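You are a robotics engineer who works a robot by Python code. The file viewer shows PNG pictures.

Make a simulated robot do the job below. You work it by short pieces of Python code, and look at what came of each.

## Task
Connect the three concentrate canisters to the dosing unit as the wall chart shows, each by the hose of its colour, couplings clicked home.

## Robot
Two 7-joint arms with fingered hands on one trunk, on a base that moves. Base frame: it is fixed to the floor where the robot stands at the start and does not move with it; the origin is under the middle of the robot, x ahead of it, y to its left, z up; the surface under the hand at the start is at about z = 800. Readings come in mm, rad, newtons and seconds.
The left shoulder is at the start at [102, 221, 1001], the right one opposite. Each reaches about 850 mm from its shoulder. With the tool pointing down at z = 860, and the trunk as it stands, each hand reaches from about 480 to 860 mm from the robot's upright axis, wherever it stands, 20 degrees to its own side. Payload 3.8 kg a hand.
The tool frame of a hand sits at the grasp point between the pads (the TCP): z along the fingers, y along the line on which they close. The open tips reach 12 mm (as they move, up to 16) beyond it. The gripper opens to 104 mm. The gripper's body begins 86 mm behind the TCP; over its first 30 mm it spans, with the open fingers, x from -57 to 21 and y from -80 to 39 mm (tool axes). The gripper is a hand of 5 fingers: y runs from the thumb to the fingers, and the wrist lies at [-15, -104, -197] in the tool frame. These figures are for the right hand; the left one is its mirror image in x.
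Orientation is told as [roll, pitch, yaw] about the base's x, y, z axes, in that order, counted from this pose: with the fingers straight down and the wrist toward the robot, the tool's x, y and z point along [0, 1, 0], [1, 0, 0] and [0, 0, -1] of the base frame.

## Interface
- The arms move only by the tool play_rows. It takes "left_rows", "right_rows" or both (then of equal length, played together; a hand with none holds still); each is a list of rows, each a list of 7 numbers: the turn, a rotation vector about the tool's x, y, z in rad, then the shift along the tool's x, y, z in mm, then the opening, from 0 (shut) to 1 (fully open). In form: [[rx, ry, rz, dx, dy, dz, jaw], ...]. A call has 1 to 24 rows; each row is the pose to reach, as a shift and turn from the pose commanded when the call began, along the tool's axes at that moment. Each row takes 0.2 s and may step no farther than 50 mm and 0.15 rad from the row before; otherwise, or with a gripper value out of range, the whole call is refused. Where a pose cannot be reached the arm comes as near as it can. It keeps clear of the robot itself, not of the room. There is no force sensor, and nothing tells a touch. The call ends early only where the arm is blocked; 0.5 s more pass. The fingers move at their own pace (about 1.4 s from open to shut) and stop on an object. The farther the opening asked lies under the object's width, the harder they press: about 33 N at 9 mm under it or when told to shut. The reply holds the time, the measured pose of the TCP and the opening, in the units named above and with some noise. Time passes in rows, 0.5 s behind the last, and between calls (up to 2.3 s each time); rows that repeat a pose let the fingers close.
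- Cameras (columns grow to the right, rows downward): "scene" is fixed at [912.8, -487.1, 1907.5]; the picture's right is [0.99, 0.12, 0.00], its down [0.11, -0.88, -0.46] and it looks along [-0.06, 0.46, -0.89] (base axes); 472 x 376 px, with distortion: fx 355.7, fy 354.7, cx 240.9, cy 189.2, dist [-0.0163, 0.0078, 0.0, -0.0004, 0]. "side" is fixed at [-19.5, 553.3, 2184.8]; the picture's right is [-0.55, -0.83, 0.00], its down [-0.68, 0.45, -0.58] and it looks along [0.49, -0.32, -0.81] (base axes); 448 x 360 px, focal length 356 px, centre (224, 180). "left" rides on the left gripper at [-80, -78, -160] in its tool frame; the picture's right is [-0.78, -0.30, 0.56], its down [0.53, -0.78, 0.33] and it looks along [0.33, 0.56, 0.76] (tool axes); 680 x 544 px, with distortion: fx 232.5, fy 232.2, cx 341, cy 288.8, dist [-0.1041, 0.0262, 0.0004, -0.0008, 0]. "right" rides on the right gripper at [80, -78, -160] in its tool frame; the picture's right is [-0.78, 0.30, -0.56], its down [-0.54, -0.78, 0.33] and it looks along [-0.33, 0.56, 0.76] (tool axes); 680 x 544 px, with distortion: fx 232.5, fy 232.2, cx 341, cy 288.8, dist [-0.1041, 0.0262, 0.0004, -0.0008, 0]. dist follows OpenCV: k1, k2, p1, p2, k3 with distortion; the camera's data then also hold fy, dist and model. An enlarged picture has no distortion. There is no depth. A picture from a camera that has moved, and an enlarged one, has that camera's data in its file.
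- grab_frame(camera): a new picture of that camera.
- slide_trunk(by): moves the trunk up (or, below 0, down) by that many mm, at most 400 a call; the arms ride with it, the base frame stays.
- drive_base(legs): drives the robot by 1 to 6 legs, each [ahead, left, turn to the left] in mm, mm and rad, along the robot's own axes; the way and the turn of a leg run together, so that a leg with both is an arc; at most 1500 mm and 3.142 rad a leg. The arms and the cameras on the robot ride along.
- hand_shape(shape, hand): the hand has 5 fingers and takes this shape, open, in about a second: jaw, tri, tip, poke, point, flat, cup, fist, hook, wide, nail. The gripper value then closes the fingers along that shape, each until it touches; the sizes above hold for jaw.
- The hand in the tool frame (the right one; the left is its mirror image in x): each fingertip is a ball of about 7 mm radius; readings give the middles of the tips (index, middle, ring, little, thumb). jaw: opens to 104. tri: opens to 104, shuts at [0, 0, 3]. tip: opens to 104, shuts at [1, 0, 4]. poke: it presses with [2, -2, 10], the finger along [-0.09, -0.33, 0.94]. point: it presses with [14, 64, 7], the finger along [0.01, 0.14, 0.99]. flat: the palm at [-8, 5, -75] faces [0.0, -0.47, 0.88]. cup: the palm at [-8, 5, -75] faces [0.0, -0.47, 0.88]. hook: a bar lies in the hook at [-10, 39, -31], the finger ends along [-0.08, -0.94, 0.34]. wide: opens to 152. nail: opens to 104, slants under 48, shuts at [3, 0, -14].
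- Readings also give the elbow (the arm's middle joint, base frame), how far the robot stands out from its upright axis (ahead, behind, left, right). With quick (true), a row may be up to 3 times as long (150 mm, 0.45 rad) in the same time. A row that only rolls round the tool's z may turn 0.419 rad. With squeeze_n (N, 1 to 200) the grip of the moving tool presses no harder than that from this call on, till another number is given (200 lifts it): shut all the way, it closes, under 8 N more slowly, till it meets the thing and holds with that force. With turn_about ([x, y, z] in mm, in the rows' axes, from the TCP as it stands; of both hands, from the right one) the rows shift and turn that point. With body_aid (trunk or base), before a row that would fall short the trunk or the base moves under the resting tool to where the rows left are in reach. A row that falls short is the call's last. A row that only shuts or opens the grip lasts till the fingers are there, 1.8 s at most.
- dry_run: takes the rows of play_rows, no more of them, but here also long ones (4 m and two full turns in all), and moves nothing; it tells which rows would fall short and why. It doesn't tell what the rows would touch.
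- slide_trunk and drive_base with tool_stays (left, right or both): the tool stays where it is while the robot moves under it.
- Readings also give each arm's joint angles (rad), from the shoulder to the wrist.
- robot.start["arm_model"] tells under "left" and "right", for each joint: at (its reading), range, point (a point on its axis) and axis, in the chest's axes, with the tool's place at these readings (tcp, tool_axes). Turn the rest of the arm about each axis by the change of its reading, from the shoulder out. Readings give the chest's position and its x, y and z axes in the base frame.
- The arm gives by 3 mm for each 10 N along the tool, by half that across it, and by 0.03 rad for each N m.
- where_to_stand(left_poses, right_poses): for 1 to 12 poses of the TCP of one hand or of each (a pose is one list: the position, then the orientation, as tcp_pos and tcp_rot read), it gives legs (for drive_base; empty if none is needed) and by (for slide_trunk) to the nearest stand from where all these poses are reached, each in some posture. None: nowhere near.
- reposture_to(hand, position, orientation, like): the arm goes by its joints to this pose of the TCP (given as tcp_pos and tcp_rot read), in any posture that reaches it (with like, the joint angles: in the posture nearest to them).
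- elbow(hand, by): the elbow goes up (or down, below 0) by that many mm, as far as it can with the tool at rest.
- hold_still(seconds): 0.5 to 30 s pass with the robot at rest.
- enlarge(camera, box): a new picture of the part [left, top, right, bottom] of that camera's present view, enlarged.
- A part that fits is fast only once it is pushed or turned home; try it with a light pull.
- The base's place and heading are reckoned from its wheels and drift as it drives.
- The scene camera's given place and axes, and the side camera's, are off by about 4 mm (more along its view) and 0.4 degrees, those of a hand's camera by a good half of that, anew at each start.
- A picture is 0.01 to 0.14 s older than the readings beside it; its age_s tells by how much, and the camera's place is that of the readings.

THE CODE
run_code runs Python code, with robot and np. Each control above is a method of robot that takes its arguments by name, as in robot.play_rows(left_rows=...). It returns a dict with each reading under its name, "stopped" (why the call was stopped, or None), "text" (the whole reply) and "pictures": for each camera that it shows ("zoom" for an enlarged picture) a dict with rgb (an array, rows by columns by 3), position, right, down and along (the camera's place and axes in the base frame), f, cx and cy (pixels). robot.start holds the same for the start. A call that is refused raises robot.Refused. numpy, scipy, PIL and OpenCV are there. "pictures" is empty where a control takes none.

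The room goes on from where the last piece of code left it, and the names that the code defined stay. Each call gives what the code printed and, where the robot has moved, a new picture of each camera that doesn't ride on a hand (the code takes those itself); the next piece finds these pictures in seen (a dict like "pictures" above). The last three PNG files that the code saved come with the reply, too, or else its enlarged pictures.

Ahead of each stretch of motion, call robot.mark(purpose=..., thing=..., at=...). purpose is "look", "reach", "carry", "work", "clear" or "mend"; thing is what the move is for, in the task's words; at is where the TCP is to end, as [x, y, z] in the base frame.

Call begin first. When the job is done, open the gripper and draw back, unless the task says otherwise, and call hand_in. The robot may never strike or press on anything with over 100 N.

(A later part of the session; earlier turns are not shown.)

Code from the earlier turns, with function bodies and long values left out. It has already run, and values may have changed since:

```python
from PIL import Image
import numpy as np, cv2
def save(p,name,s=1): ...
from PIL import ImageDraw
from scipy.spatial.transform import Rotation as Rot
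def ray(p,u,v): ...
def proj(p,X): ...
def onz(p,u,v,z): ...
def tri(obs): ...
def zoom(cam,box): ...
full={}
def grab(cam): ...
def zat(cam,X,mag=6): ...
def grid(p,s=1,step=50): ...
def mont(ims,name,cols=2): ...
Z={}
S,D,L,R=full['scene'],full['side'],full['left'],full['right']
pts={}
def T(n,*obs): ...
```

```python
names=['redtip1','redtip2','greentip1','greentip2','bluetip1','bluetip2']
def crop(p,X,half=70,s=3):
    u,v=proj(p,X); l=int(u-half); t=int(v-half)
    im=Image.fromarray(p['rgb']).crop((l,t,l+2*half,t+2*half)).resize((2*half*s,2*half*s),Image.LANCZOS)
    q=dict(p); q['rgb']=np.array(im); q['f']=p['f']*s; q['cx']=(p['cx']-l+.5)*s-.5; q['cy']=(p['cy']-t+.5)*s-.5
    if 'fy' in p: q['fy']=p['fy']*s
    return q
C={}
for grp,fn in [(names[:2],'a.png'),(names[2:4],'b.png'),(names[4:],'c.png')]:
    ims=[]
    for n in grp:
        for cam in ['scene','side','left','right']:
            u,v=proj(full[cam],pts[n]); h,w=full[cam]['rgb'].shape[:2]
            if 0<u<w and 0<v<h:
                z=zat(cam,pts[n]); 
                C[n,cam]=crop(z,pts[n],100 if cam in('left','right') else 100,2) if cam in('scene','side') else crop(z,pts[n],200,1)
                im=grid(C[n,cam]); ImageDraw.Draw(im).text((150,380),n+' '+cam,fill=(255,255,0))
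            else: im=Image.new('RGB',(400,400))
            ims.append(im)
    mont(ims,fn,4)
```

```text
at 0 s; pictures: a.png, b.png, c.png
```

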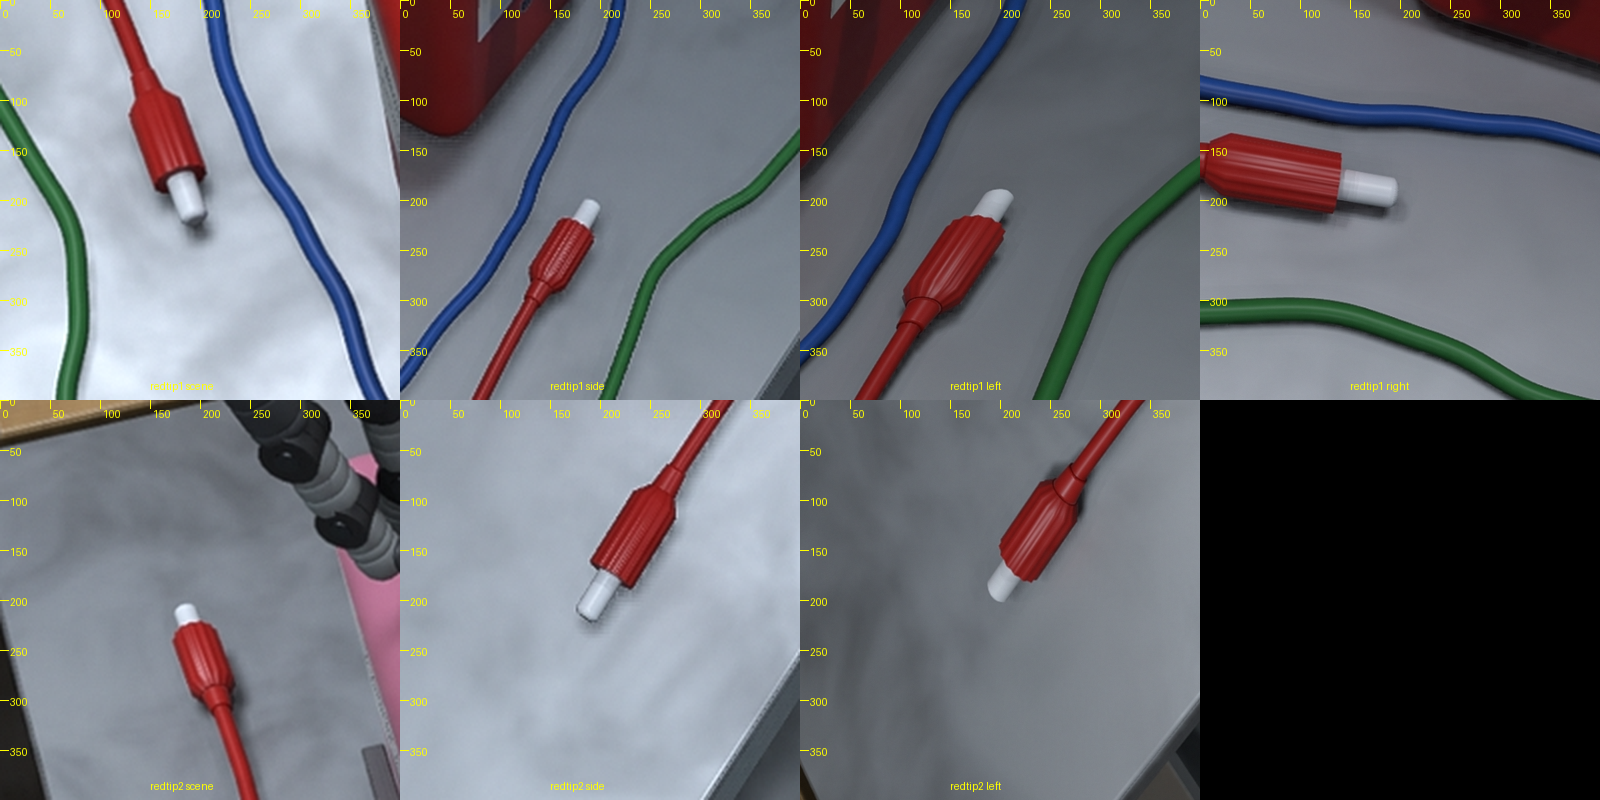

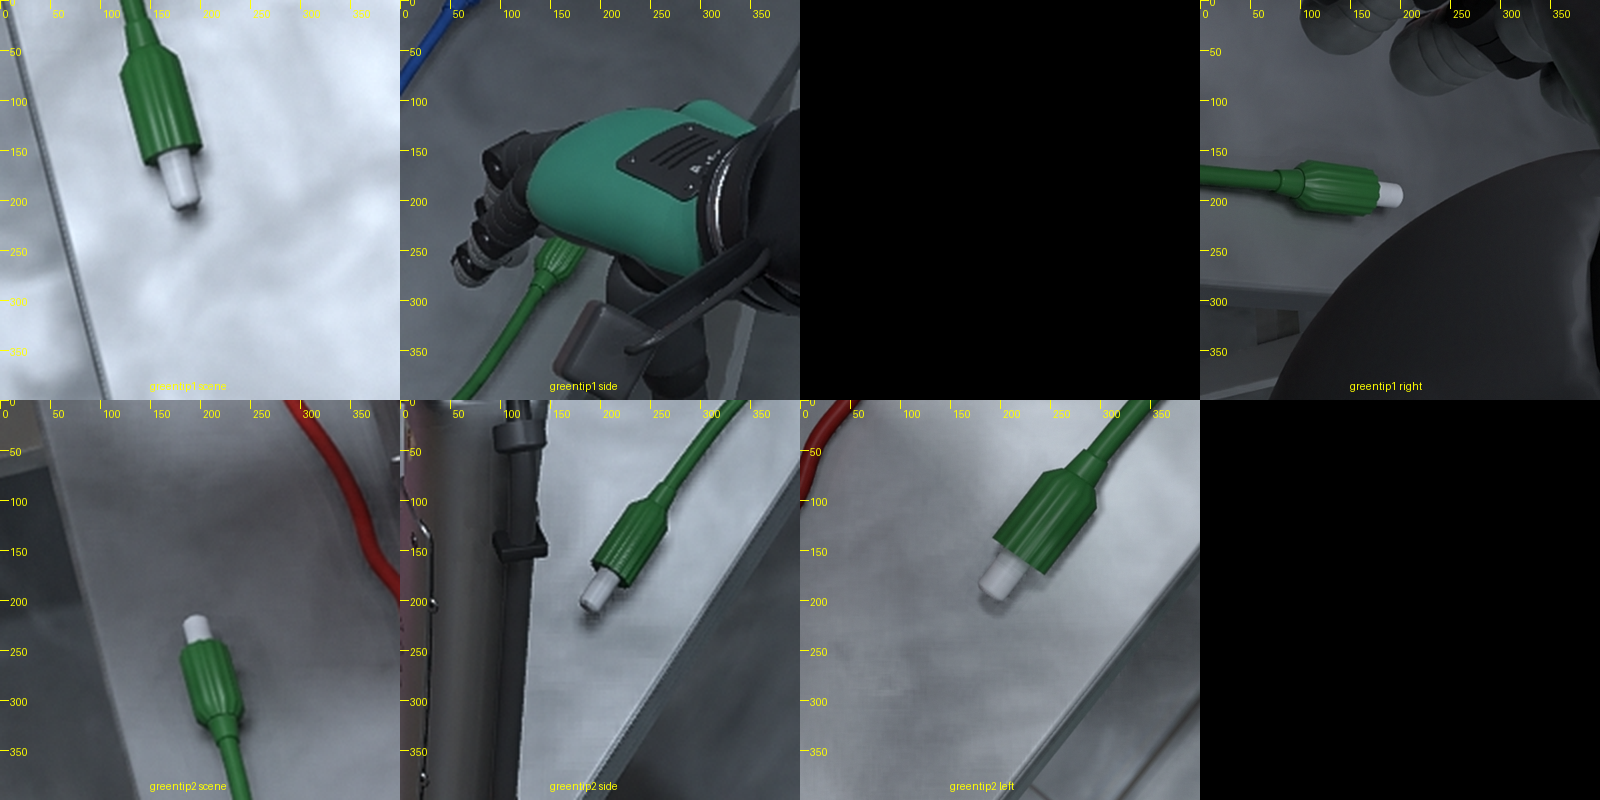

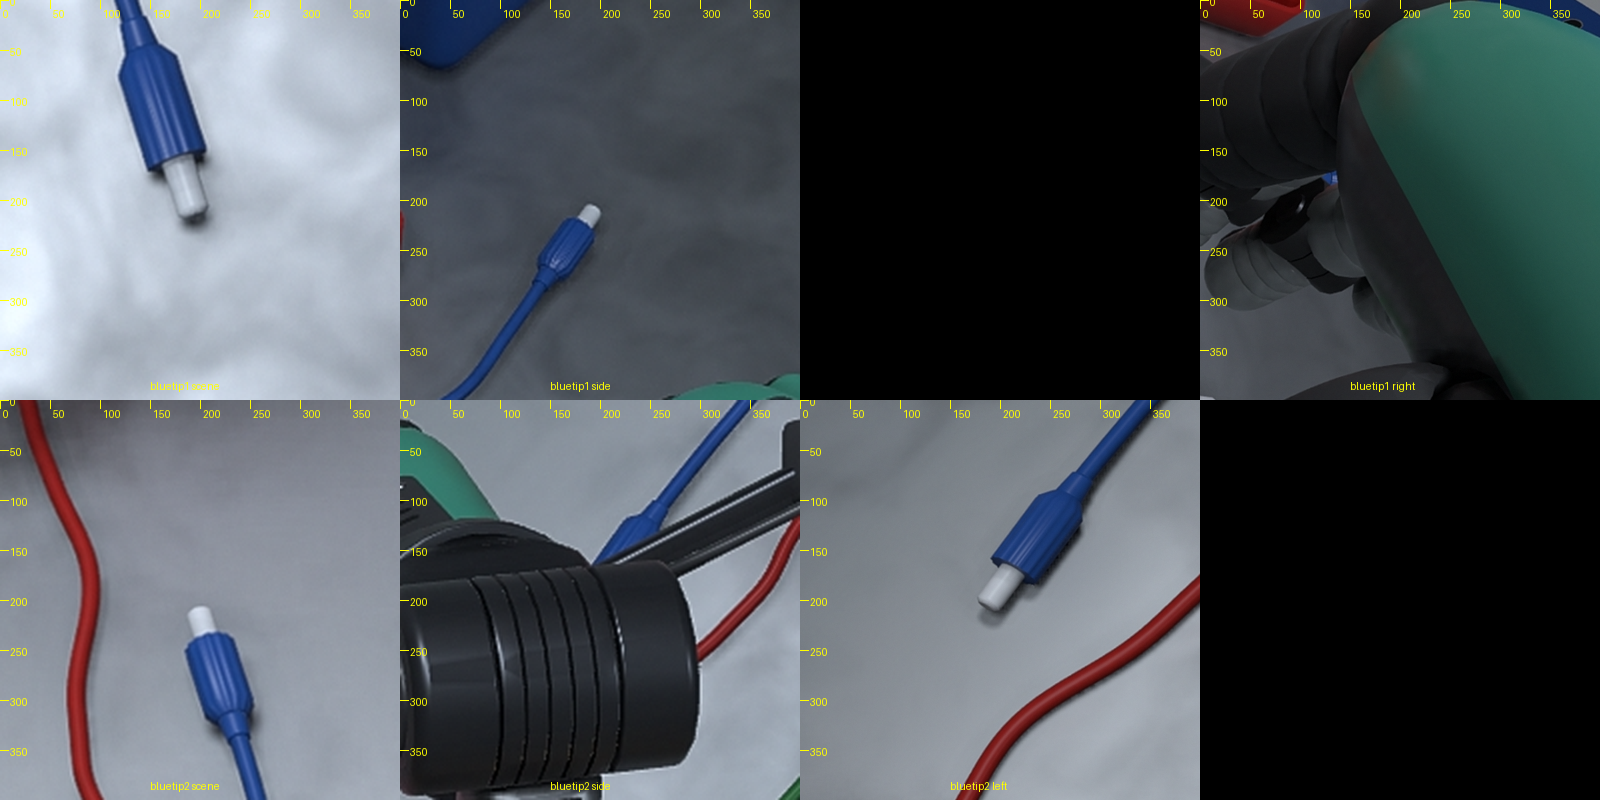

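```python
from scipy.optimize import least_squares
OBS=[]  # (name, camkey, pic, u, v)
def add(pic,cam,s,ox,oy,**kw):
    for n,(x,y) in kw.items(): OBS.append((n,cam,pic,(x-ox+.5)/s-.5,(y-oy+.5)/s-.5))
add(Z['d_red'],'side',2,0,0,rTL=(428,482),rTR=(527,357),rBL=(426,615),rBR=(523,490),rP=(475,572),rC=(328,271))
add(Z['d_green'],'side',2,944,0,gTL=(1483,302),gTR=(1585,191),gBL=(1505,443),gBR=(1602,333),gP=(1556,409),gC=(1387,109))
add(Z['s_red'],'scene',2,0,752,rC=(683,1037))
add(Z['s_blue'],'scene',2,944,752,bC=(1452,1092),bTL=(1093,1007),bBL=(1061,1071),bTR=(1155,1338),bBR=(1117,1380),bP=(1084,1230))
add(Z['r_blue'],'right',1.4,0,0,bTL=(573,436),bTR=(706,538),bBL=(320,583),bBR=(452,666),bC=(742,243))
add(Z['r_redf'],'right',1.4,951,0,rTL=(1306,185),rTR=(1688,370),rBL=(1176,515),rBR=(1501,632),rP=(1328,611))
add(Z['s_green'],'scene',2,0,0,gTL=(299,237),gTR=(400,454),gBL=(260,397),gBR=(353,604),gP=(299,522),gC=(610,190),uL=(527,662))
add(Z['s_unit2'],'scene',2,944,0,B=(1225,210),C=(1349,488),uR=(1553,540))
add(Z['s_unit'],'scene',2,0,0,A=(165,251))
add(Z['d_unit'],'side',2,944,0,A=(1339,596),B=(1434,487),C=(1526,383),uL=(1264,463),uR=(1578,120))
add(Z['l_unit'],'left',1.6,0,0,A=(558,434),B=(672,270),C=(789,101),uL=(422,160),gTL=(199,579),gTR=(312,412),gBL=(276,796),gBR=(377,652),gP=(336,754),rTL=(973,570),rP=(1027,826),gC=(84,403),rC=(782,288))
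add(Z['d_blue'],'side',2.2,0,0,bTL=(556,355),bTR=(666,263),bBL=(541,515),bBR=(647,422),bP=(591,492),bC=(484,149))
add(Z['r_unit'],'right',1.5,0,0,A=(302,378),B=(493.5,494),C=(661.5,594))
pl={'redtip1':dict(scene=[(191,212),(141,74)],side=[(190,208),(133,300)],left=[(198,200),(108,329)],right=[(186,191),None]),
'redtip2':dict(scene=[(186,212),(221,309)],side=[(189,210),(277,69)],left=[(201,189),(279,70)]),
'greentip1':dict(scene=[(184,198),(134,3)],right=[(194,194),(80,183)],side=[None,(137,289)]),
'greentip2':dict(scene=[(196,224),(229,339)],side=[(191,202),(270,87)],left=[(194,186),(295,57)]),
'bluetip1':dict(scene=[(192,207),(131,14)],side=[(191,213),(141,285)]),
'bluetip2':dict(scene=[(201,216),(240,337)],left=[(193,198),(283,78)],side=[None,(260,104)])}
for n,d in pl.items():
    for cam,(a,b) in d.items():
        if a: OBS.append((n,cam,C[n,cam],*a))
        if b: OBS.append((n.replace('tip','tail'),cam,C[n,cam],*b))
def corr(p,c):
    # c: shift(3) in cam axes, rotvec(3) in cam axes
    M=np.stack([p['right'],p['down'],p['along']],1); U,_,Vt=np.linalg.svd(M); M=U@Vt
    M2=M@Rot.from_rotvec(c[3:]).as_matrix()
    q=dict(p); q['position']=p['position']+M@c[:3]; q['right'],q['down'],q['along']=M2.T
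    return q
cams=['scene','side','left','right']
sig={'scene':[3,3,5,.005,.005,.005],'side':[3,3,5,.005,.005,.005],'left':[1.8,1.8,2.5,.003,.003,.003],'right':[1.8,1.8,2.5,.003,.003,.003]}
pn=sorted({o[0] for o in OBS})
X0=np.array([tri([o[2:] for o in OBS if o[0]==n])[0] for n in pn])
def res(x):
    cc=x[:24].reshape(4,6); X=x[24:].reshape(-1,3); r=[]
    for n,cam,p,u,v in OBS:
        q=corr(p,cc[cams.index(cam)]); Xi=X[pn.index(n)]
        d=np.linalg.norm(Xi-q['position']); s=0.7 if ('t' in n or n.endswith('C') and len(n)==2) else 0.4
        r+=list((proj(q,Xi)-[u,v])*d/p['f']/s)
    for i,c in enumerate(cams): r+=list(cc[i]/sig[c])
    # structure: level things
    for g in [['A','B','C'],['uL','uR'],['rP','gP','bP'],['rTL','rTR','gTL','gTR','bTL','bTR'],['rBL','rBR','gBL','gBR','bBL','bBR'],['rC','gC','bC']]:
        z=np.array([X[pn.index(n),2] for n in g]); r+=list((z-z.mean())/0.2)
    z=np.array([X[i,2] for i,n in enumerate(pn) if 'tip' in n or 'tail' in n]); r+=list((z-z.mean())/1.0)
    return np.array(r)
sol=least_squares(res,np.r_[np.zeros(24),X0.ravel()],x_scale='jac',loss='soft_l1')
CC={c:sol.x[6*i:6*i+6] for i,c in enumerate(cams)}
for c in cams: print(c,CC[c][:3],np.degrees(CC[c][3:]))
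P={n:sol.x[24+3*i:27+3*i] for i,n in enumerate(pn)}
for n in pn: print(n,P[n])
rr=res(sol.x); print(np.sqrt(np.mean(rr[:2*len(OBS)]**2)), [(o[0],o[1]) for o,e in zip(OBS,np.abs(rr[:2*len(OBS)]).reshape(-1,2).max(1)) if e>2])
```

```text
scene [-4.9  -2.04  5.09] [0.03 0.38 0.23]
side [-0.55  1.3  -7.18] [ 0.11  0.08 -0.02]
left [ 0.05 -0.29  0.55] [-0.25  0.   -0.05]
right [ 1.6  -0.31  2.33] [-0.11 -0.01 -0.18]
A [1076.97  -47.03  850.5 ]
B [1108.66 -115.09  850.43]
C [1140.38 -183.42  850.54]
bBL [ 978.33 -309.18  863.3 ]
bBR [ 996.16 -375.03  863.31]
bC [1050.   -324.86  989.09]
bP [ 987.3  -341.91  850.45]
bTL [ 978.55 -309.    948.38]
bTR [ 996.15 -374.63  948.38]
bluetail1 [ 855.75 -256.73  809.33]
bluetail2 [632.02 222.41 808.65]
bluetip1 [ 876.84 -300.71  808.38]
bluetip2 [611.84 265.01 808.7 ]
gBL [999.06 120.31 863.35]
gBR [1027.64   58.59  863.3 ]
gC [1071.89  116.39  989.16]
gP [1013.15   89.45  850.45]
gTL [999.08 120.27 948.4 ]
gTR [1027.75   58.54  948.41]
greentail1 [ 718.22 -196.64  810.29]
greentail2 [496.15 282.81 808.66]
greentip1 [ 739.7  -241.04  808.69]
greentip2 [476.07 325.71 808.62]
rBL [739.65  39.93 863.28]
rBR [766.94 -22.95 863.33]
rC [813.1   33.57 989.15]
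rP [753.16   8.51 850.49]
rTL [739.42  39.93 948.43]
rTR [766.34 -22.41 948.37]
redtail1 [661.21  68.05 808.05]
redtail2 [413.96 535.53 808.4 ]
redtip1 [683.21  25.68 808.78]
redtip2 [391.13 577.91 808.48]
uL [1058.17   -6.92  967.87]
uR [1158.79 -223.22  967.82]
0.5918507236191408 [('greentail1', 'scene')]
at 0 s; pictures: none, as the robot has not moved
```

```python
th=np.arctan2(P['C'][0]-P['A'][0],-(P['C'][1]-P['A'][1])); print(np.degrees(th))
U=np.array([np.cos(th),np.sin(th),0]); V=np.array([-np.sin(th),np.cos(th),0]); ZZ=np.array([0,0,1.])
BM=np.stack([U,V,ZZ],1)
def tob(X): return np.array(X)@BM
def fromb(b): return BM@np.array(b,float)
for n in pn: print(n,tob(P[n]))
Sd=zoom('side',[224,40,448,360]); grid(corr(Sd,CC['side']),2.5).save('a.png')
grid(full['scene'],3).save('b.png')
Z['s_rh']=zoom('scene',[70,150,180,238]); Z['d_rh']=zoom('side',[260,135,340,200]);Z['d_lh']=zoom('side',[155,205,235,270]);Z['s_lh']=zoom('scene',[70,0,180,88])
mont([grid(Z[k],2) for k in ['s_rh','d_rh','d_lh','s_lh']],'c.png')
```

```text
24.93216977455974
A [ 956.78 -496.64  850.5 ]
B [ 956.82 -571.71  850.43]
C [ 956.78 -647.05  850.54]
bBL [ 756.82 -692.78  863.3 ]
bBR [ 745.23 -760.01  863.31]
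bC [ 815.2  -737.2   989.09]
bP [ 751.16 -726.24  850.45]
bTL [ 757.1  -692.7   948.38]
bTR [ 745.4  -759.64  948.38]
bluetail1 [ 667.78 -593.54  809.33]
bluetail2 [666.87 -64.75 808.65]
bluetip1 [ 668.37 -642.31  808.38]
bluetip2 [666.53 -17.61 808.7 ]
gBL [ 956.67 -312.05  863.35]
gBR [ 956.57 -380.07  863.3 ]
gC [1021.06 -346.31  989.16]
gP [ 956.44 -345.97  850.45]
gTL [ 956.67 -312.1   948.4 ]
gTR [ 956.65 -380.16  948.41]
greentail1 [ 568.39 -481.08  810.29]
greentail2 [569.13  47.3  808.66]
greentip1 [ 569.16 -530.4   808.69]
greentip2 [569.    94.67 808.62]
rBL [ 687.55 -275.58  863.28]
rBR [ 685.79 -344.11  863.33]
rC [ 751.48 -312.32  989.15]
rP [ 686.55 -309.77  850.49]
rTL [ 687.34 -275.49  948.43]
rTR [ 685.47 -343.37  948.37]
redtail1 [ 628.27 -217.03  808.05]
redtail2 [601.13 311.12 808.4 ]
redtip1 [ 630.37 -264.72  808.78]
redtip2 [598.29 359.17 808.48]
uL [ 956.64 -452.34  967.87]
uR [ 956.7  -690.9   967.82]
at 0 s; pictures: a.png, b.png, c.png
```

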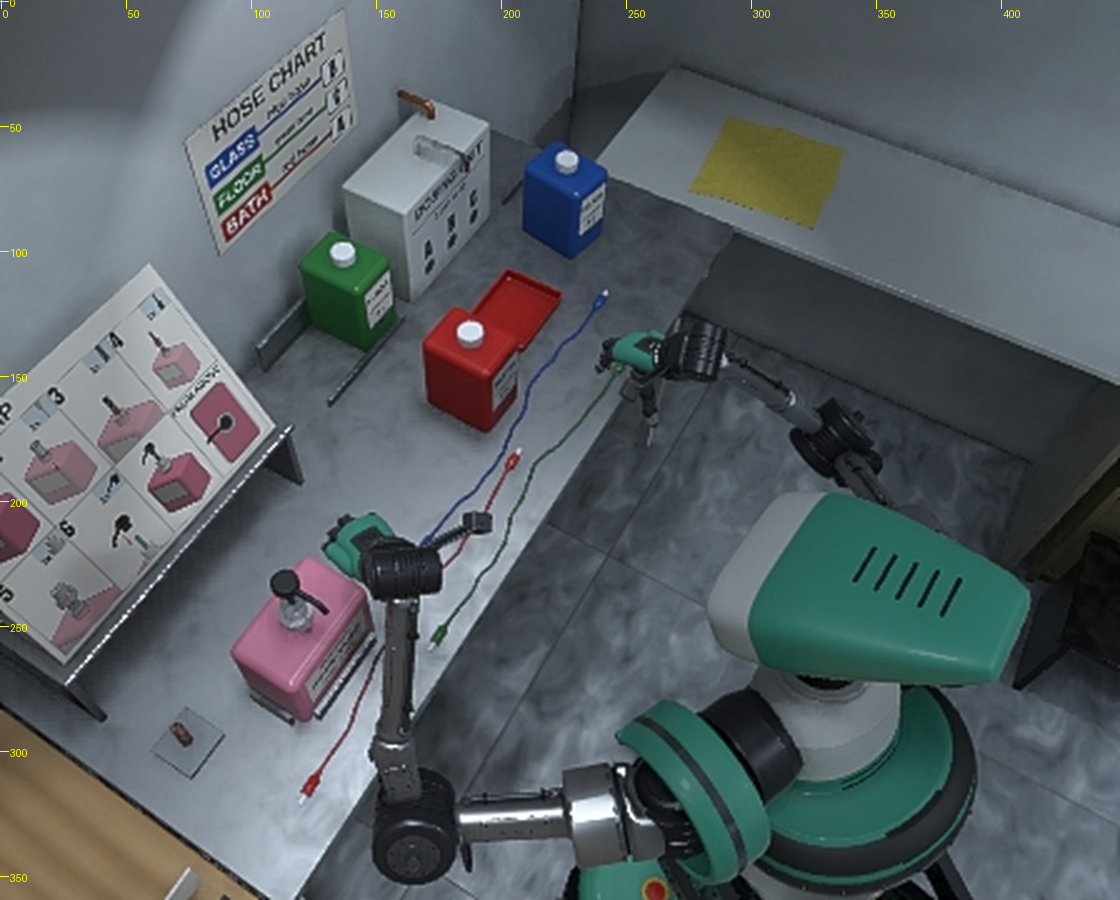

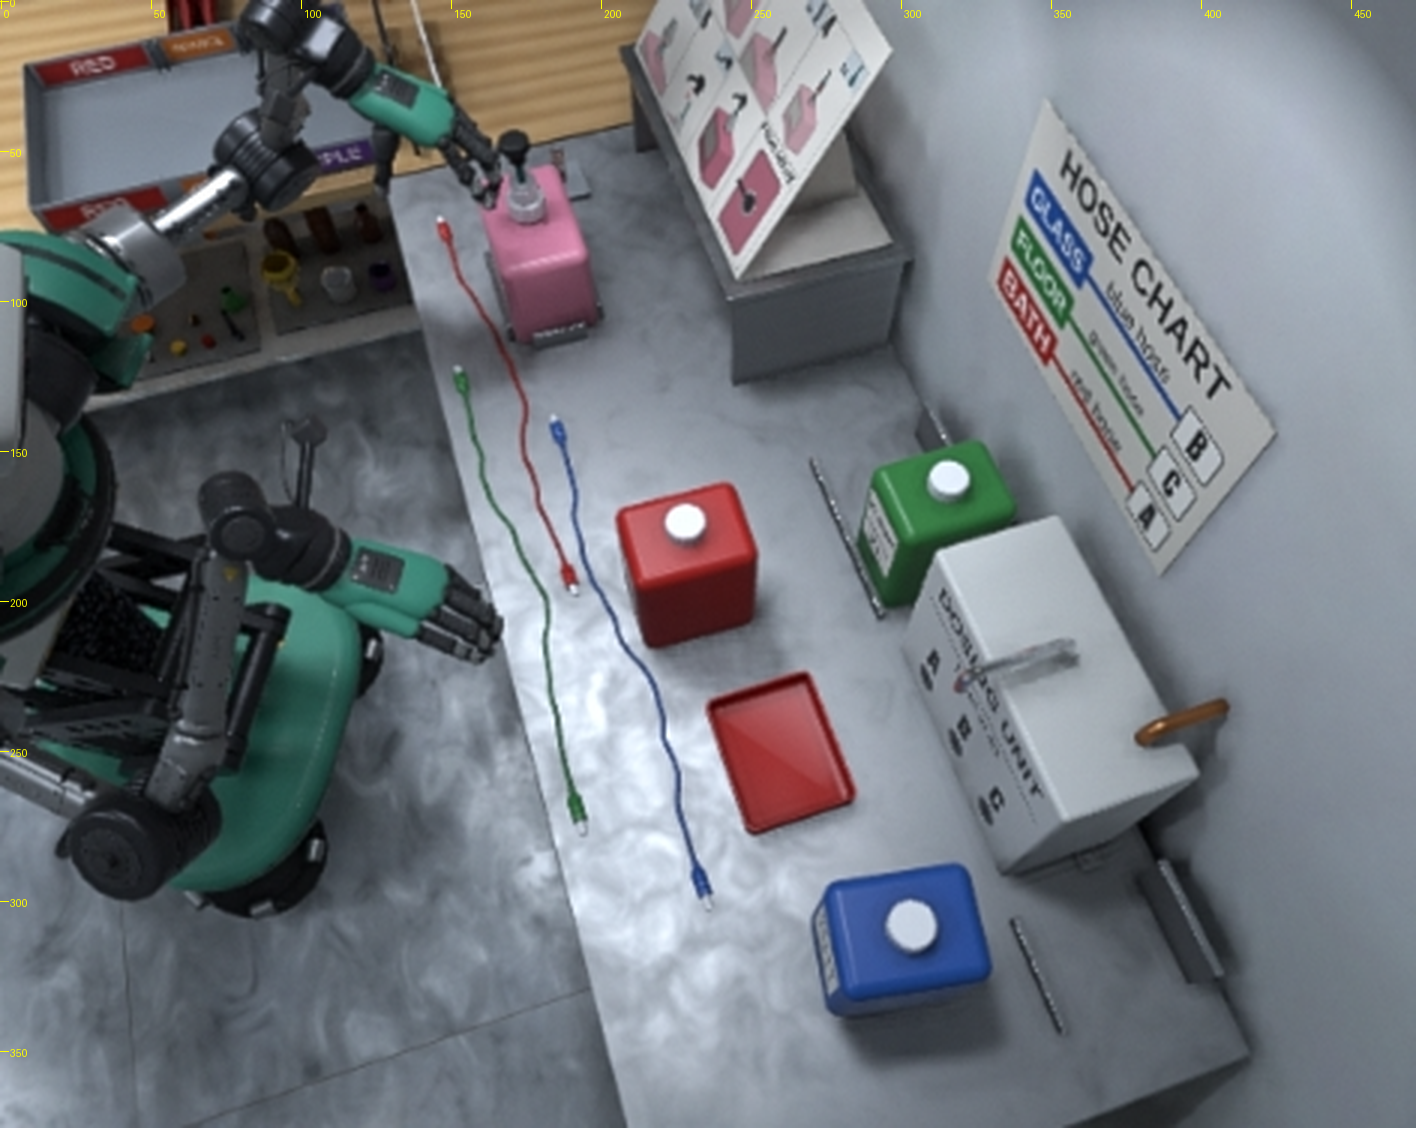

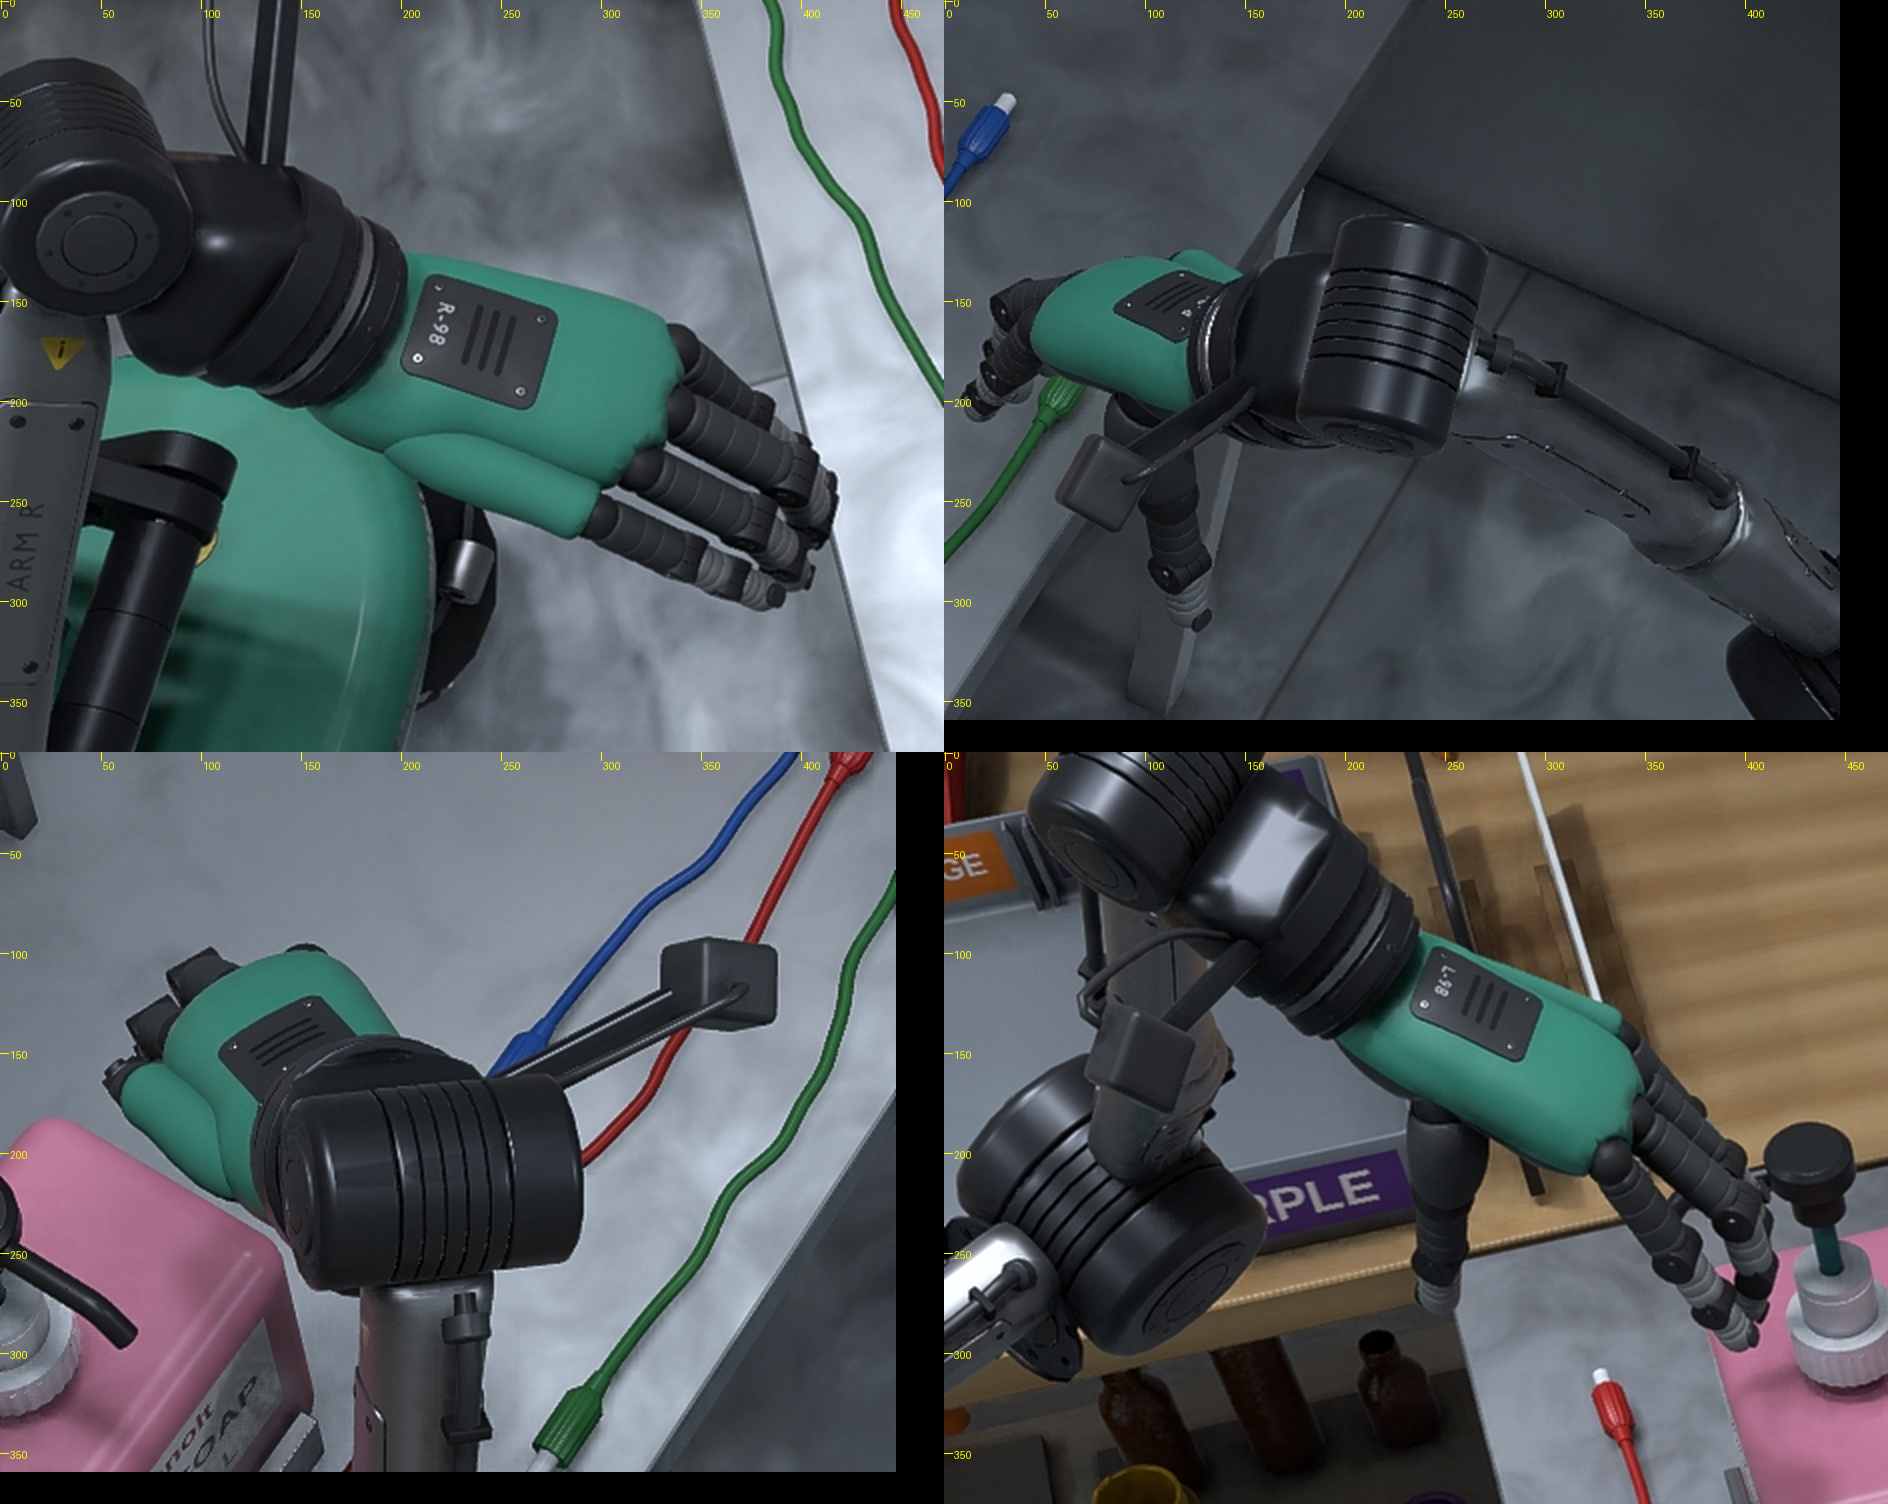

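```python
def cz(k): 
    cam={'s':'scene','d':'side','l':'left','r':'right'}[k[0]]; return corr(Z[k],CC[cam])
def px(k,x,y,s,ox=0,oy=0): return (cz(k),(x-ox+.5)/s-.5,(y-oy+.5)/s-.5)
Sf=corr(full['scene'],CC['scene']); Sdc=corr(Sd,CC['side'])
def sp(x,y): return (Sf,(x+.5)/3-.5,(y+.5)/3-.5)
def dp(x,y): return (Sdc,(x+.5)/2.5-.5,(y+.5)/2.5-.5)
def show(n,*o):
    X,e=tri(o); print(n,tob(X),e)
show('unit TFL',px('s_green',565,492,2),px('d_unit',1230,372,2,944))
show('unit TFR',px('s_unit2',1670,528,2,944),dp(490,121))
show('spout tip',px('s_unit',298,303,2),px('d_unit',1497,193,2,944))
show('spout base',px('s_unit',718,175,2),px('d_unit',1283,112,2,944))
show('spout top front',px('s_unit',360,215,2),px('d_unit',1480,115,2,944))
show('rail L left end',px('s_green',58,101,2),dp(330,400))
show('rail L right end',px('s_green',340,742,2),px('d_green',1647,375,2,944))
show('tray c',sp(808,675),dp(466,300+20))
show('tray c far right',sp(855,795),dp(510,272))
show('tray c near right',sp(752,832),dp(561,293))
show('soap top',sp(513,142),dp(285,581))
for n,p in [('tray',sp(707,707)),('tray',sp(808,675))]: print(n,tob(onz(*p,818)))
for n,p in [('edge1',sp(388,180)),('edge2',sp(627,1125)),('back right',sp(1248,1053)),('right',sp(1070,1125)),('edge d',dp(735,232)),('edge d',dp(300,895)),('side table',dp(1119,383)),('side table',dp(596,160)),('shelf',sp(735,382)),('soap',sp(520,340)),('soap',sp(597,330)),('left bench',sp(100,222))]: print(n,tob(onz(*p,800.5)))
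for n,p in [('wheel',sp(265,905)),('wheel',sp(320,860)),('wheel',sp(380,655)),('leg',dp(1015,687))]: print(n,onz(*p,40),tob(onz(*p,40)))
for n,p in [('leg',px('d_rh',1168,715,2,944)),('wall',px('d_rh',1312,172,2,944)),('wall',px('d_rh',1838,403,2,944))]: print(n,tob(onz(*p,0)))
print(robot.start['text'])
```

```text
unit TFL [ 959.82 -438.56 1028.  ] [1.07, 1.07]
unit TFR [ 957.21 -705.28 1034.4 ] [0.62, 0.62]
spout tip [ 921.26 -572.75 1033.07] [0.38, 0.38]
spout base [1023.61 -572.72 1028.2 ] [0.54, 0.54]
spout top front [ 927.33 -570.26 1072.29] [0.23, 0.23]
rail L left end [ 949.92 -177.71  821.44] [0.27, 0.27]
rail L right end [ 951.08 -400.41  820.14] [0.26, 0.26]
tray c [ 846.05 -443.78  822.54] [1.67, 1.67]
tray c far right [ 842.54 -584.26  821.72] [1.95, 1.95]
tray c near right [ 732.6  -586.65  824.12] [1.59, 1.59]
soap top [ 705.74  188.79 1053.48] [1.61, 1.61]
tray [ 729.47 -443.49  818.  ]
tray [ 845.34 -442.74  818.  ]
edge1 [541.18 467.59 800.5 ]
edge2 [ 536.75 -801.61  800.5 ]
back right [1112.24 -928.84  800.5 ]
right [ 923.93 -930.12  800.5 ]
edge d [ 532.17 -918.81  800.5 ]
edge d [534.03 445.77 800.5 ]
side table [-178.34 -927.48  800.5 ]
side table [ 858.61 -961.27  800.5 ]
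shelf [900.26 -29.7  800.5 ]
soap [654.43 122.61 800.5 ]
soap [754.61 107.42 800.5 ]
left bench [142.44 512.69 800.5 ]
wheel [ 107.19 -256.49   40.  ] [ -10.92 -277.77   40.  ]
wheel [ 178.14 -171.94   40.  ] [  89.06 -231.01   40.  ]
wheel [180.81 214.13  40.  ] [254.23 117.95  40.  ]
leg [ -26.2  -822.32   40.  ] [-370.4  -734.64   40.  ]
leg [ 595.25 -896.34    0.  ]
wall [  713.43 -1373.36     0.  ]
wall [  311.18 -1372.23     0.  ]
time_s: 0.0
left_tcp_pos: [499.2, 365.4, 1064.1]
left_tcp_rot: [0.0, 0.0, 0.0]
left_gripper_width: 103.5
left_shape: jaw
left_fingertips: [[-6.0, 57.6, 3.6], [10.8, 59.4, 4.5], [29.0, 60.4, -0.1], [43.3, 56.8, -19.3], [0.3, -59.3, 1.3]]
left_joint angles: [1.593, 1.096, -0.302, 1.841, 1.271, -2.011, 0.421]
left_elbow: [246.5, 480.8, 983.9]
right_tcp_pos: [588.1, -93.8, 983.0]
right_tcp_rot: [-0.001, 0.002, 0.0]
right_gripper_width: 103.5
right_shape: jaw
right_fingertips: [[5.7, 58.1, 3.4], [-10.9, 59.3, 4.1], [-28.0, 58.9, 0.5], [-42.7, 56.9, -19.5], [0.4, -58.4, 1.6]]
right_joint angles: [1.627, 0.396, -0.684, 1.784, 0.756, -2.011, 0.803]
right_elbow: [372.3, -318.9, 948.4]
trunk travel left (down, up): [-100.0, 356.0]
robot x, y, heading: [-1.0, -0.2, -0.003]
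stands out: [665.0, 316.0, 553.0, 391.0]
chest position: [65.0, -0.4, 1013.6]
chest axes: [[0.9458, 0.0, -0.3246], [0.0, 1.0, -0.0001], [0.3246, 0.0001, 0.9458]]
at 0 s; pictures: none, as the robot has not moved
```

```python
AM=robot.start['arm_model']
R0m=np.array([[0,1,0],[1,0,0],[0,0,-1.]]).T
def rpy2R(rpy): return Rot.from_euler('xyz',rpy).as_matrix()@R0m
def R2rpy(Rm): return Rot.from_matrix(Rm@R0m.T).as_euler('xyz')
def rod(a,t):
    K=np.array([[0,-a[2],a[1]],[a[2],0,-a[0]],[-a[1],a[0],0]]); return np.eye(3)+np.sin(t)*K+(1-np.cos(t))*K@K
AMn={h:dict(at=np.array(m['at']),rng=np.array(m['range']),pt=np.array(m['point']),ax=np.array([np.array(a)/np.linalg.norm(a) for a in m['axis']]),tcp=np.array(m['tcp']),ta=Rot.from_matrix(np.array(m['tool_axes']).T).as_matrix()) for h,m in AM.items()}
def fk(h,q):
    m=AMn[h]; Rm=np.eye(3); t=np.zeros(3); ps=[];ax=[]
    for i in range(7):
        ps.append(Rm@m['pt'][i]+t); ax.append(Rm@m['ax'][i])
        Ri=rod(m['ax'][i],q[i]-m['at'][i]); t=t+Rm@(m['pt'][i]-Ri@m['pt'][i]); Rm=Rm@Ri
    return Rm@m['tcp']+t,Rm@m['ta'],np.array(ps),np.array(ax)
def ik(h,p,Rt,q0,it=60,qref=None,wn=0.05):
    m=AMn[h]; q=np.array(q0,float); lo,hi=m['rng'].T
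    for k in range(it):
        x,Rm,ps,ax=fk(h,q)
        e=np.r_[(p-x)/300,Rot.from_matrix(Rt@Rm.T).as_rotvec()]
        J=np.vstack([np.cross(ax,x-ps).T/300,ax.T])
        free=np.ones(7,bool)
        for _ in range(3):
            Jf=J*free; Ji=Jf.T@np.linalg.inv(Jf@Jf.T+1e-3*np.eye(6)); dq=Ji@e
            if qref is not None and k<it-10: dq+=(np.eye(7)-Ji@Jf)@(wn*(qref-q)*free)*free
            bad=((q>=hi-1e-6)&(dq>0))|((q<=lo+1e-6)&(dq<0))
            if not bad.any(): break
            free&=~bad
        n=np.abs(dq).max()
        if n>0.4: dq*=0.4/n
        q=np.clip(q+dq,lo,hi)
        if n<1e-4: break
    x,Rm,ps,ax=fk(h,q)
    return q,np.linalg.norm(p-x)+300*np.linalg.norm(Rot.from_matrix(Rt@Rm.T).as_rotvec()),ps
st=robot.start
Cp=np.array(st['chest position']); Ca=np.array(st['chest axes']).T
for h in ['left','right']:
    x,Rm,ps,ax=fk(h,st[h+'_joint angles']); print(Cp+Ca@x,st[h+'_tcp_pos'],R2rpy(Ca@Rm)); print((ps@Ca.T+Cp)); print('wrist in tool',(ps-x)@Rm, ax[6]@Rm)
def graspR(h,pdir,alpha,phi=0.):
    # plug along pdir (tip on the index side), closing line level at phi=0; phi>0 rolls the wrist from the inner side toward the top/outer side
    p=np.array(pdir,float); p/=np.linalg.norm(p); dn=-ZZ+p*(p@ZZ); dn/=np.linalg.norm(dn)
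    s=1 if h=='right' else -1
    x=s*(np.cos(alpha)*p-np.sin(alpha)*dn); z=np.sin(alpha)*p+np.cos(alpha)*dn; y=np.cross(z,x)
    return rod(p,s*phi)@np.stack([x,y,z],1)
for h in ['left','right']:
    for phi in [0,.5]:
        Rg=graspR(h,[1,0,0],np.radians(32),phi); print(h,phi,Rg@[(-15 if h=='right' else 15),-104,-197])
for h,pp in [('left',P['A']),('left',P['C']),('right',P['C'])]:
    Rg=graspR(h,U,np.radians(32),0.5)
    r=robot.where_to_stand(**{h+'_poses':[list(pp-16*U)+list(R2rpy(Rg))]}); print(r['text'])
```

```text
[ 499.22  364.53 1064.31] [499.2, 365.4, 1064.1] [-0.  0.  0.]
[[ 102.52  151.6  1000.92]
 [ 102.52  220.6  1000.91]
 [ 140.67  298.58  988.72]
 [ 245.7   476.31  985.  ]
 [ 305.    461.97 1075.3 ]
 [ 395.38  379.69 1261.86]
 [ 428.39  379.73 1217.83]]
wrist in tool [[-212.78 -396.55   64.92]
 [-143.78 -396.54   64.84]
 [ -65.79 -358.34   76.81]
 [ 111.93 -253.27   79.96]
 [  97.46 -194.25  -10.51]
 [  14.92 -104.46 -197.25]
 [  15.01  -71.32 -153.33]] [-0.  -0.6 -0.8]
[588.46 -95.99 983.1 ] [588.1, -93.8, 983.0] [-0.  0. -0.]
[[ 102.49 -152.6  1000.86]
 [ 102.49 -221.6  1000.86]
 [ 180.29 -255.33  979.  ]
 [ 375.   -316.98  948.15]
 [ 429.28 -256.1  1020.51]
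 [ 484.19 -110.77 1180.53]
 [ 517.3  -110.8  1136.58]]
wrist in tool [[ -56.65 -486.01  -17.13]
 [-125.65 -486.01  -17.08]
 [-159.36 -408.17    4.72]
 [-220.97 -213.41   35.39]
 [-160.15 -159.22  -37.09]
 [ -14.95 -104.51 -197.3 ]
 [ -14.94  -71.35 -153.39]] [-0.   0.6  0.8]
left 0 [-117.11 -104.    159.12]
left 0.5 [-117.11  -14.98  189.5 ]
right 0 [-117.11  104.    159.12]
right 0.5 [-117.11   14.98  189.5 ]
legs: [[450.0, -75.0, 0.0]]
by: 0.0
legs: [[525.0, -225.0, 0.0]]
by: 0.0
legs: [[450.0, 0.0, 0.0]]
by: 0.0
at 0 s; pictures: scene, side
```

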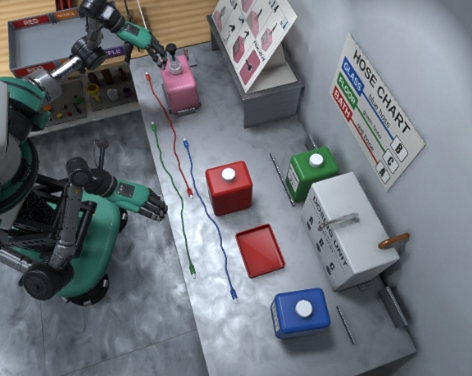

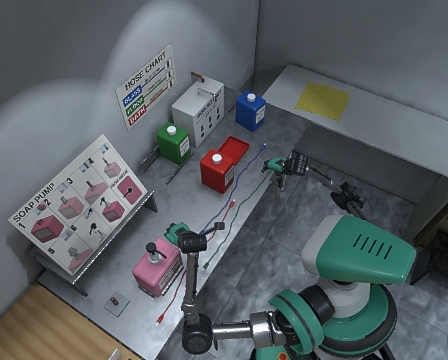

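```python
# obstacles in bench coordinates: (centre, half sizes, yaw)
OB={'red':([751.5,-312,885],[65,50,85],np.radians(-1.5)),'redcap':([751.5,-312,980],[20,20,10],0),
'blue':([815.2,-737.2,885],[65,50,85],np.radians(-9.9)),'bluecap':([815,-737,980],[20,20,10],0),
'green':([1021,-346,885],[65,50,85],0),'greencap':([1021,-346,980],[20,20,10],0),
'unit':([1027,-572,915],[70,135,115],0),'spout':([970,-572,1055],[56,7,25],0),
'tray':([788,-515,811],[58,72,11],0),'soap':([705,185,890],[55,75,90],0),'pump':([690,188,1010],[45,22,50],0),
'bench':([824,-230,780],[288,700,20.5],0),'wall':([1162,-300,1200],[50,1500,1200],0),'shelf':([1000,200,900],[110,230,300],0),'rail':([950,-289,810],[4,112,10],0),
'side':([300,-1160,780],[570,230,25],0)}
def sdist(Xb,skip=()):
    Xb=np.atleast_2d(Xb); best=np.full(len(Xb),1e9); who=np.array(['']*len(Xb),object)
    for n,(c,hs,y) in OB.items():
        if n in skip: continue
        d=np.abs((Xb-c)@rod(ZZ,y))-hs; s=np.linalg.norm(np.maximum(d,0),axis=1)+np.minimum(d.max(1),0)
        m=s<best; best[m]=s[m]; who[m]=n
    return best,who
def armclear(psb):
    pts_=[];rad=[]
    for a,b,r in [(psb[1],psb[3],45),(psb[3],psb[4],50),(psb[4],psb[5],38),(psb[5],psb[6],48)]:
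        for t in np.linspace(0,1,7): pts_.append(a+(b-a)*t); rad.append(r)
    s,w=sdist(np.array(pts_)); s=s-rad; i=s.argmin(); return s[i],w[i]
def chest_b(ub,vb,hd,hh,fwd=66.,pitch=np.arcsin(.3246)):
    Rz=rod(ZZ,hd); return np.array([ub,vb,1013.6+hh])+Rz@[fwd,0,0], Rz@rod(np.array([0,1.,0]),pitch)
rng=np.random.default_rng(0)
seeds=[np.array(s) for s in [[1.6,.5,-.6,1.6,.7,-1.6,.8],[1.4,1.0,-.2,1.2,1.3,-1.2,.4],[1.0,.3,-1.0,1.0,.3,-1.0,.0],[1.5,.8,0.3,1.0,1.5,-1.,-.5]]]
def solve_all(h,pb,Rb,ch):
    cp,ca=ch; out=[]
    for s in seeds:
        q,e,ps=ik(h,ca.T@(pb-cp),ca.T@Rb,s,it=40)
        if e<2:
            psb=ps@ca.T+cp; lo,hi=AMn[h]['rng'].T
            out.append((q,psb,armclear(psb),np.minimum(q-lo,hi-q).min()))
    return out
ALPHA=np.radians(32)
eu=np.array([1.,0,0]); ev=np.array([0,1.,0])
pb={n:tob(P[n]) for n in P}
nr=rod(ZZ,np.radians(-1.5))@eu; nb=rod(ZZ,np.radians(-9.9))@eu
targets=[('left','pickG',np.array([569,-505,808.]),-ev,[0]),('left','pickB',np.array([668,-617,808.]),-ev,[0]),('left','pickR',np.array([629,-240,808.]),-ev,[0]),
('right','pick2',np.array([620,-120,808.]),ev,[0]),
('left','A',pb['A']-16*eu,eu,[0,.4,.8]),('left','B',pb['B']-16*eu,eu,[0,.4,.8]),('left','gP',pb['gP']-16*eu,eu,[0,.4,.8]),('left','C',pb['C']-16*eu,eu,[0,.4,.8]),
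('right','C',pb['C']-16*eu,eu,[0,.4,.8]),('right','B',pb['B']-16*eu,eu,[0,.4,.8]),('right','gP',pb['gP']-16*eu,eu,[0,.4,.8]),('right','rP',pb['rP']-16*nr,nr,[0,.4,.8]),('right','bP',pb['bP']-16*nb,nb,[0,.4,.8])]
def study(ub,vb,hd,hh):
    ch=chest_b(ub,vb,hd,hh); print('stand',ub,vb,hd,hh)
    for h,n,p,d,phis in targets:
        s=''
        for phi in phis:
            o=solve_all(h,p,graspR(h,d,ALPHA,phi),ch)
            if o:
                b=max(o,key=lambda x:min(x[3],.3)*100+min(x[2][0],40)); s+=f' | phi{phi} lim{b[3]:.2f} clr{b[2][0]:.0f}{b[2][1]} q4={b[0][3]:.1f} q6={b[0][5]:.1f} q7={b[0][6]:.1f}'
            else: s+=f' | phi{phi} --'
        print(' ',h,n,s)
study(250,-450,0,200); study(300,-450,0,250)
```

```text
stand 250 -450 0 200
  left pickG  | phi0 lim0.19 clr87bench q4=2.3 q6=-0.8 q7=0.3
  left pickB  | phi0 lim0.63 clr79bench q4=1.9 q6=-1.1 q7=1.6
  left pickR  | phi0 lim0.21 clr82bench q4=2.3 q6=-0.3 q7=1.3
  right pick2  | phi0 lim0.14 clr82bench q4=1.4 q6=-1.2 q7=1.9
  left A  | phi0 -- | phi0.4 lim0.00 clr29red q4=0.9 q6=-1.5 q7=2.4 | phi0.8 lim0.31 clr-12red q4=1.2 q6=-1.4 q7=2.6
  left B  | phi0 -- | phi0.4 -- | phi0.8 lim0.00 clr28red q4=0.9 q6=-1.3 q7=2.5
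  left gP  | phi0 lim0.01 clr10red q4=1.1 q6=-1.5 q7=2.0 | phi0.4 lim0.40 clr-15redcap q4=1.4 q6=-1.6 q7=2.4 | phi0.8 lim0.52 clr-14red q4=1.5 q6=-1.4 q7=2.5
  left C  | phi0 -- | phi0.4 -- | phi0.8 --
  right C  | phi0 lim0.41 clr39spout q4=1.3 q6=-1.6 q7=2.1 | phi0.4 lim0.46 clr18blue q4=1.5 q6=-1.5 q7=2.1 | phi0.8 lim0.59 clr-30blue q4=1.5 q6=-1.4 q7=2.2
  right B  | phi0 lim0.29 clr61spout q4=1.2 q6=-1.7 q7=2.3 | phi0.4 lim0.41 clr31spout q4=1.4 q6=-1.6 q7=2.4 | phi0.8 lim0.45 clr25blue q4=1.5 q6=-1.5 q7=2.2
  right gP  | phi0 -- | phi0.4 lim0.00 clr-11red q4=0.5 q6=-1.4 q7=2.7 | phi0.8 lim0.23 clr-7red q4=1.0 q6=-1.3 q7=2.7
  right rP  | phi0 -- | phi0.4 lim0.04 clr64red q4=1.6 q6=-2.0 q7=2.7 | phi0.8 lim0.11 clr63red q4=1.9 q6=-1.6 q7=2.7
  right bP  | phi0 lim0.13 clr64blue q4=2.1 q6=-1.9 q7=2.2 | phi0.4 lim0.24 clr64blue q4=2.3 q6=-1.7 q7=2.2 | phi0.8 lim0.24 clr63blue q4=2.3 q6=-1.4 q7=2.6
stand 300 -450 0 250
  left pickG  | phi0 lim0.30 clr87bench q4=2.2 q6=-0.7 q7=1.0
  left pickB  | phi0 lim0.66 clr82bench q4=1.8 q6=-1.0 q7=1.7
  left pickR  | phi0 lim0.28 clr82bench q4=2.2 q6=-0.2 q7=1.3
  right pick2  | phi0 lim0.13 clr82bench q4=1.3 q6=-1.1 q7=2.0
  left A  | phi0 lim0.00 clr39spout q4=0.6 q6=-1.6 q7=2.7 | phi0.4 lim0.00 clr34red q4=1.1 q6=-1.5 q7=2.4 | phi0.8 lim0.01 clr24red q4=1.3 q6=-1.3 q7=2.3
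  left B  | phi0 -- | phi0.4 lim0.00 clr31spout q4=0.7 q6=-1.5 q7=2.8 | phi0.8 lim0.00 clr34red q4=1.1 q6=-1.3 q7=2.5
  left gP  | phi0 lim0.01 clr14red q4=1.3 q6=-1.4 q7=2.1 | phi0.4 lim0.43 clr-11red q4=1.5 q6=-1.6 q7=2.5 | phi0.8 lim0.44 clr-14red q4=1.6 q6=-1.4 q7=2.2
  left C  | phi0 -- | phi0.4 -- | phi0.8 lim0.00 clr35blue q4=0.7 q6=-1.2 q7=2.9
  right C  | phi0 lim0.45 clr39spout q4=1.5 q6=-1.6 q7=2.1 | phi0.4 lim0.50 clr18blue q4=1.6 q6=-1.5 q7=2.4 | phi0.8 lim0.68 clr-30blue q4=1.6 q6=-1.3 q7=2.3
  right B  | phi0 lim0.32 clr61spout q4=1.3 q6=-1.6 q7=2.2 | phi0.4 lim0.44 clr31spout q4=1.5 q6=-1.6 q7=2.5 | phi0.8 lim0.47 clr28blue q4=1.6 q6=-1.4 q7=2.2
  right gP  | phi0 -- | phi0.4 lim0.06 clr-11red q4=0.8 q6=-1.5 q7=2.7 | phi0.8 lim0.24 clr-7red q4=1.2 q6=-1.3 q7=2.8
  right rP  | phi0 -- | phi0.4 lim0.12 clr64red q4=1.6 q6=-1.9 q7=2.8 | phi0.8 lim0.18 clr63red q4=1.9 q6=-1.5 q7=2.7
  right bP  | phi0 lim0.24 clr64blue q4=2.2 q6=-1.8 q7=2.3 | phi0.4 lim0.21 clr64blue q4=2.3 q6=-1.6 q7=2.3 | phi0.8 lim0.21 clr63blue q4=2.3 q6=-1.2 q7=2.5
at 0 s; pictures: none, as the robot has not moved
```

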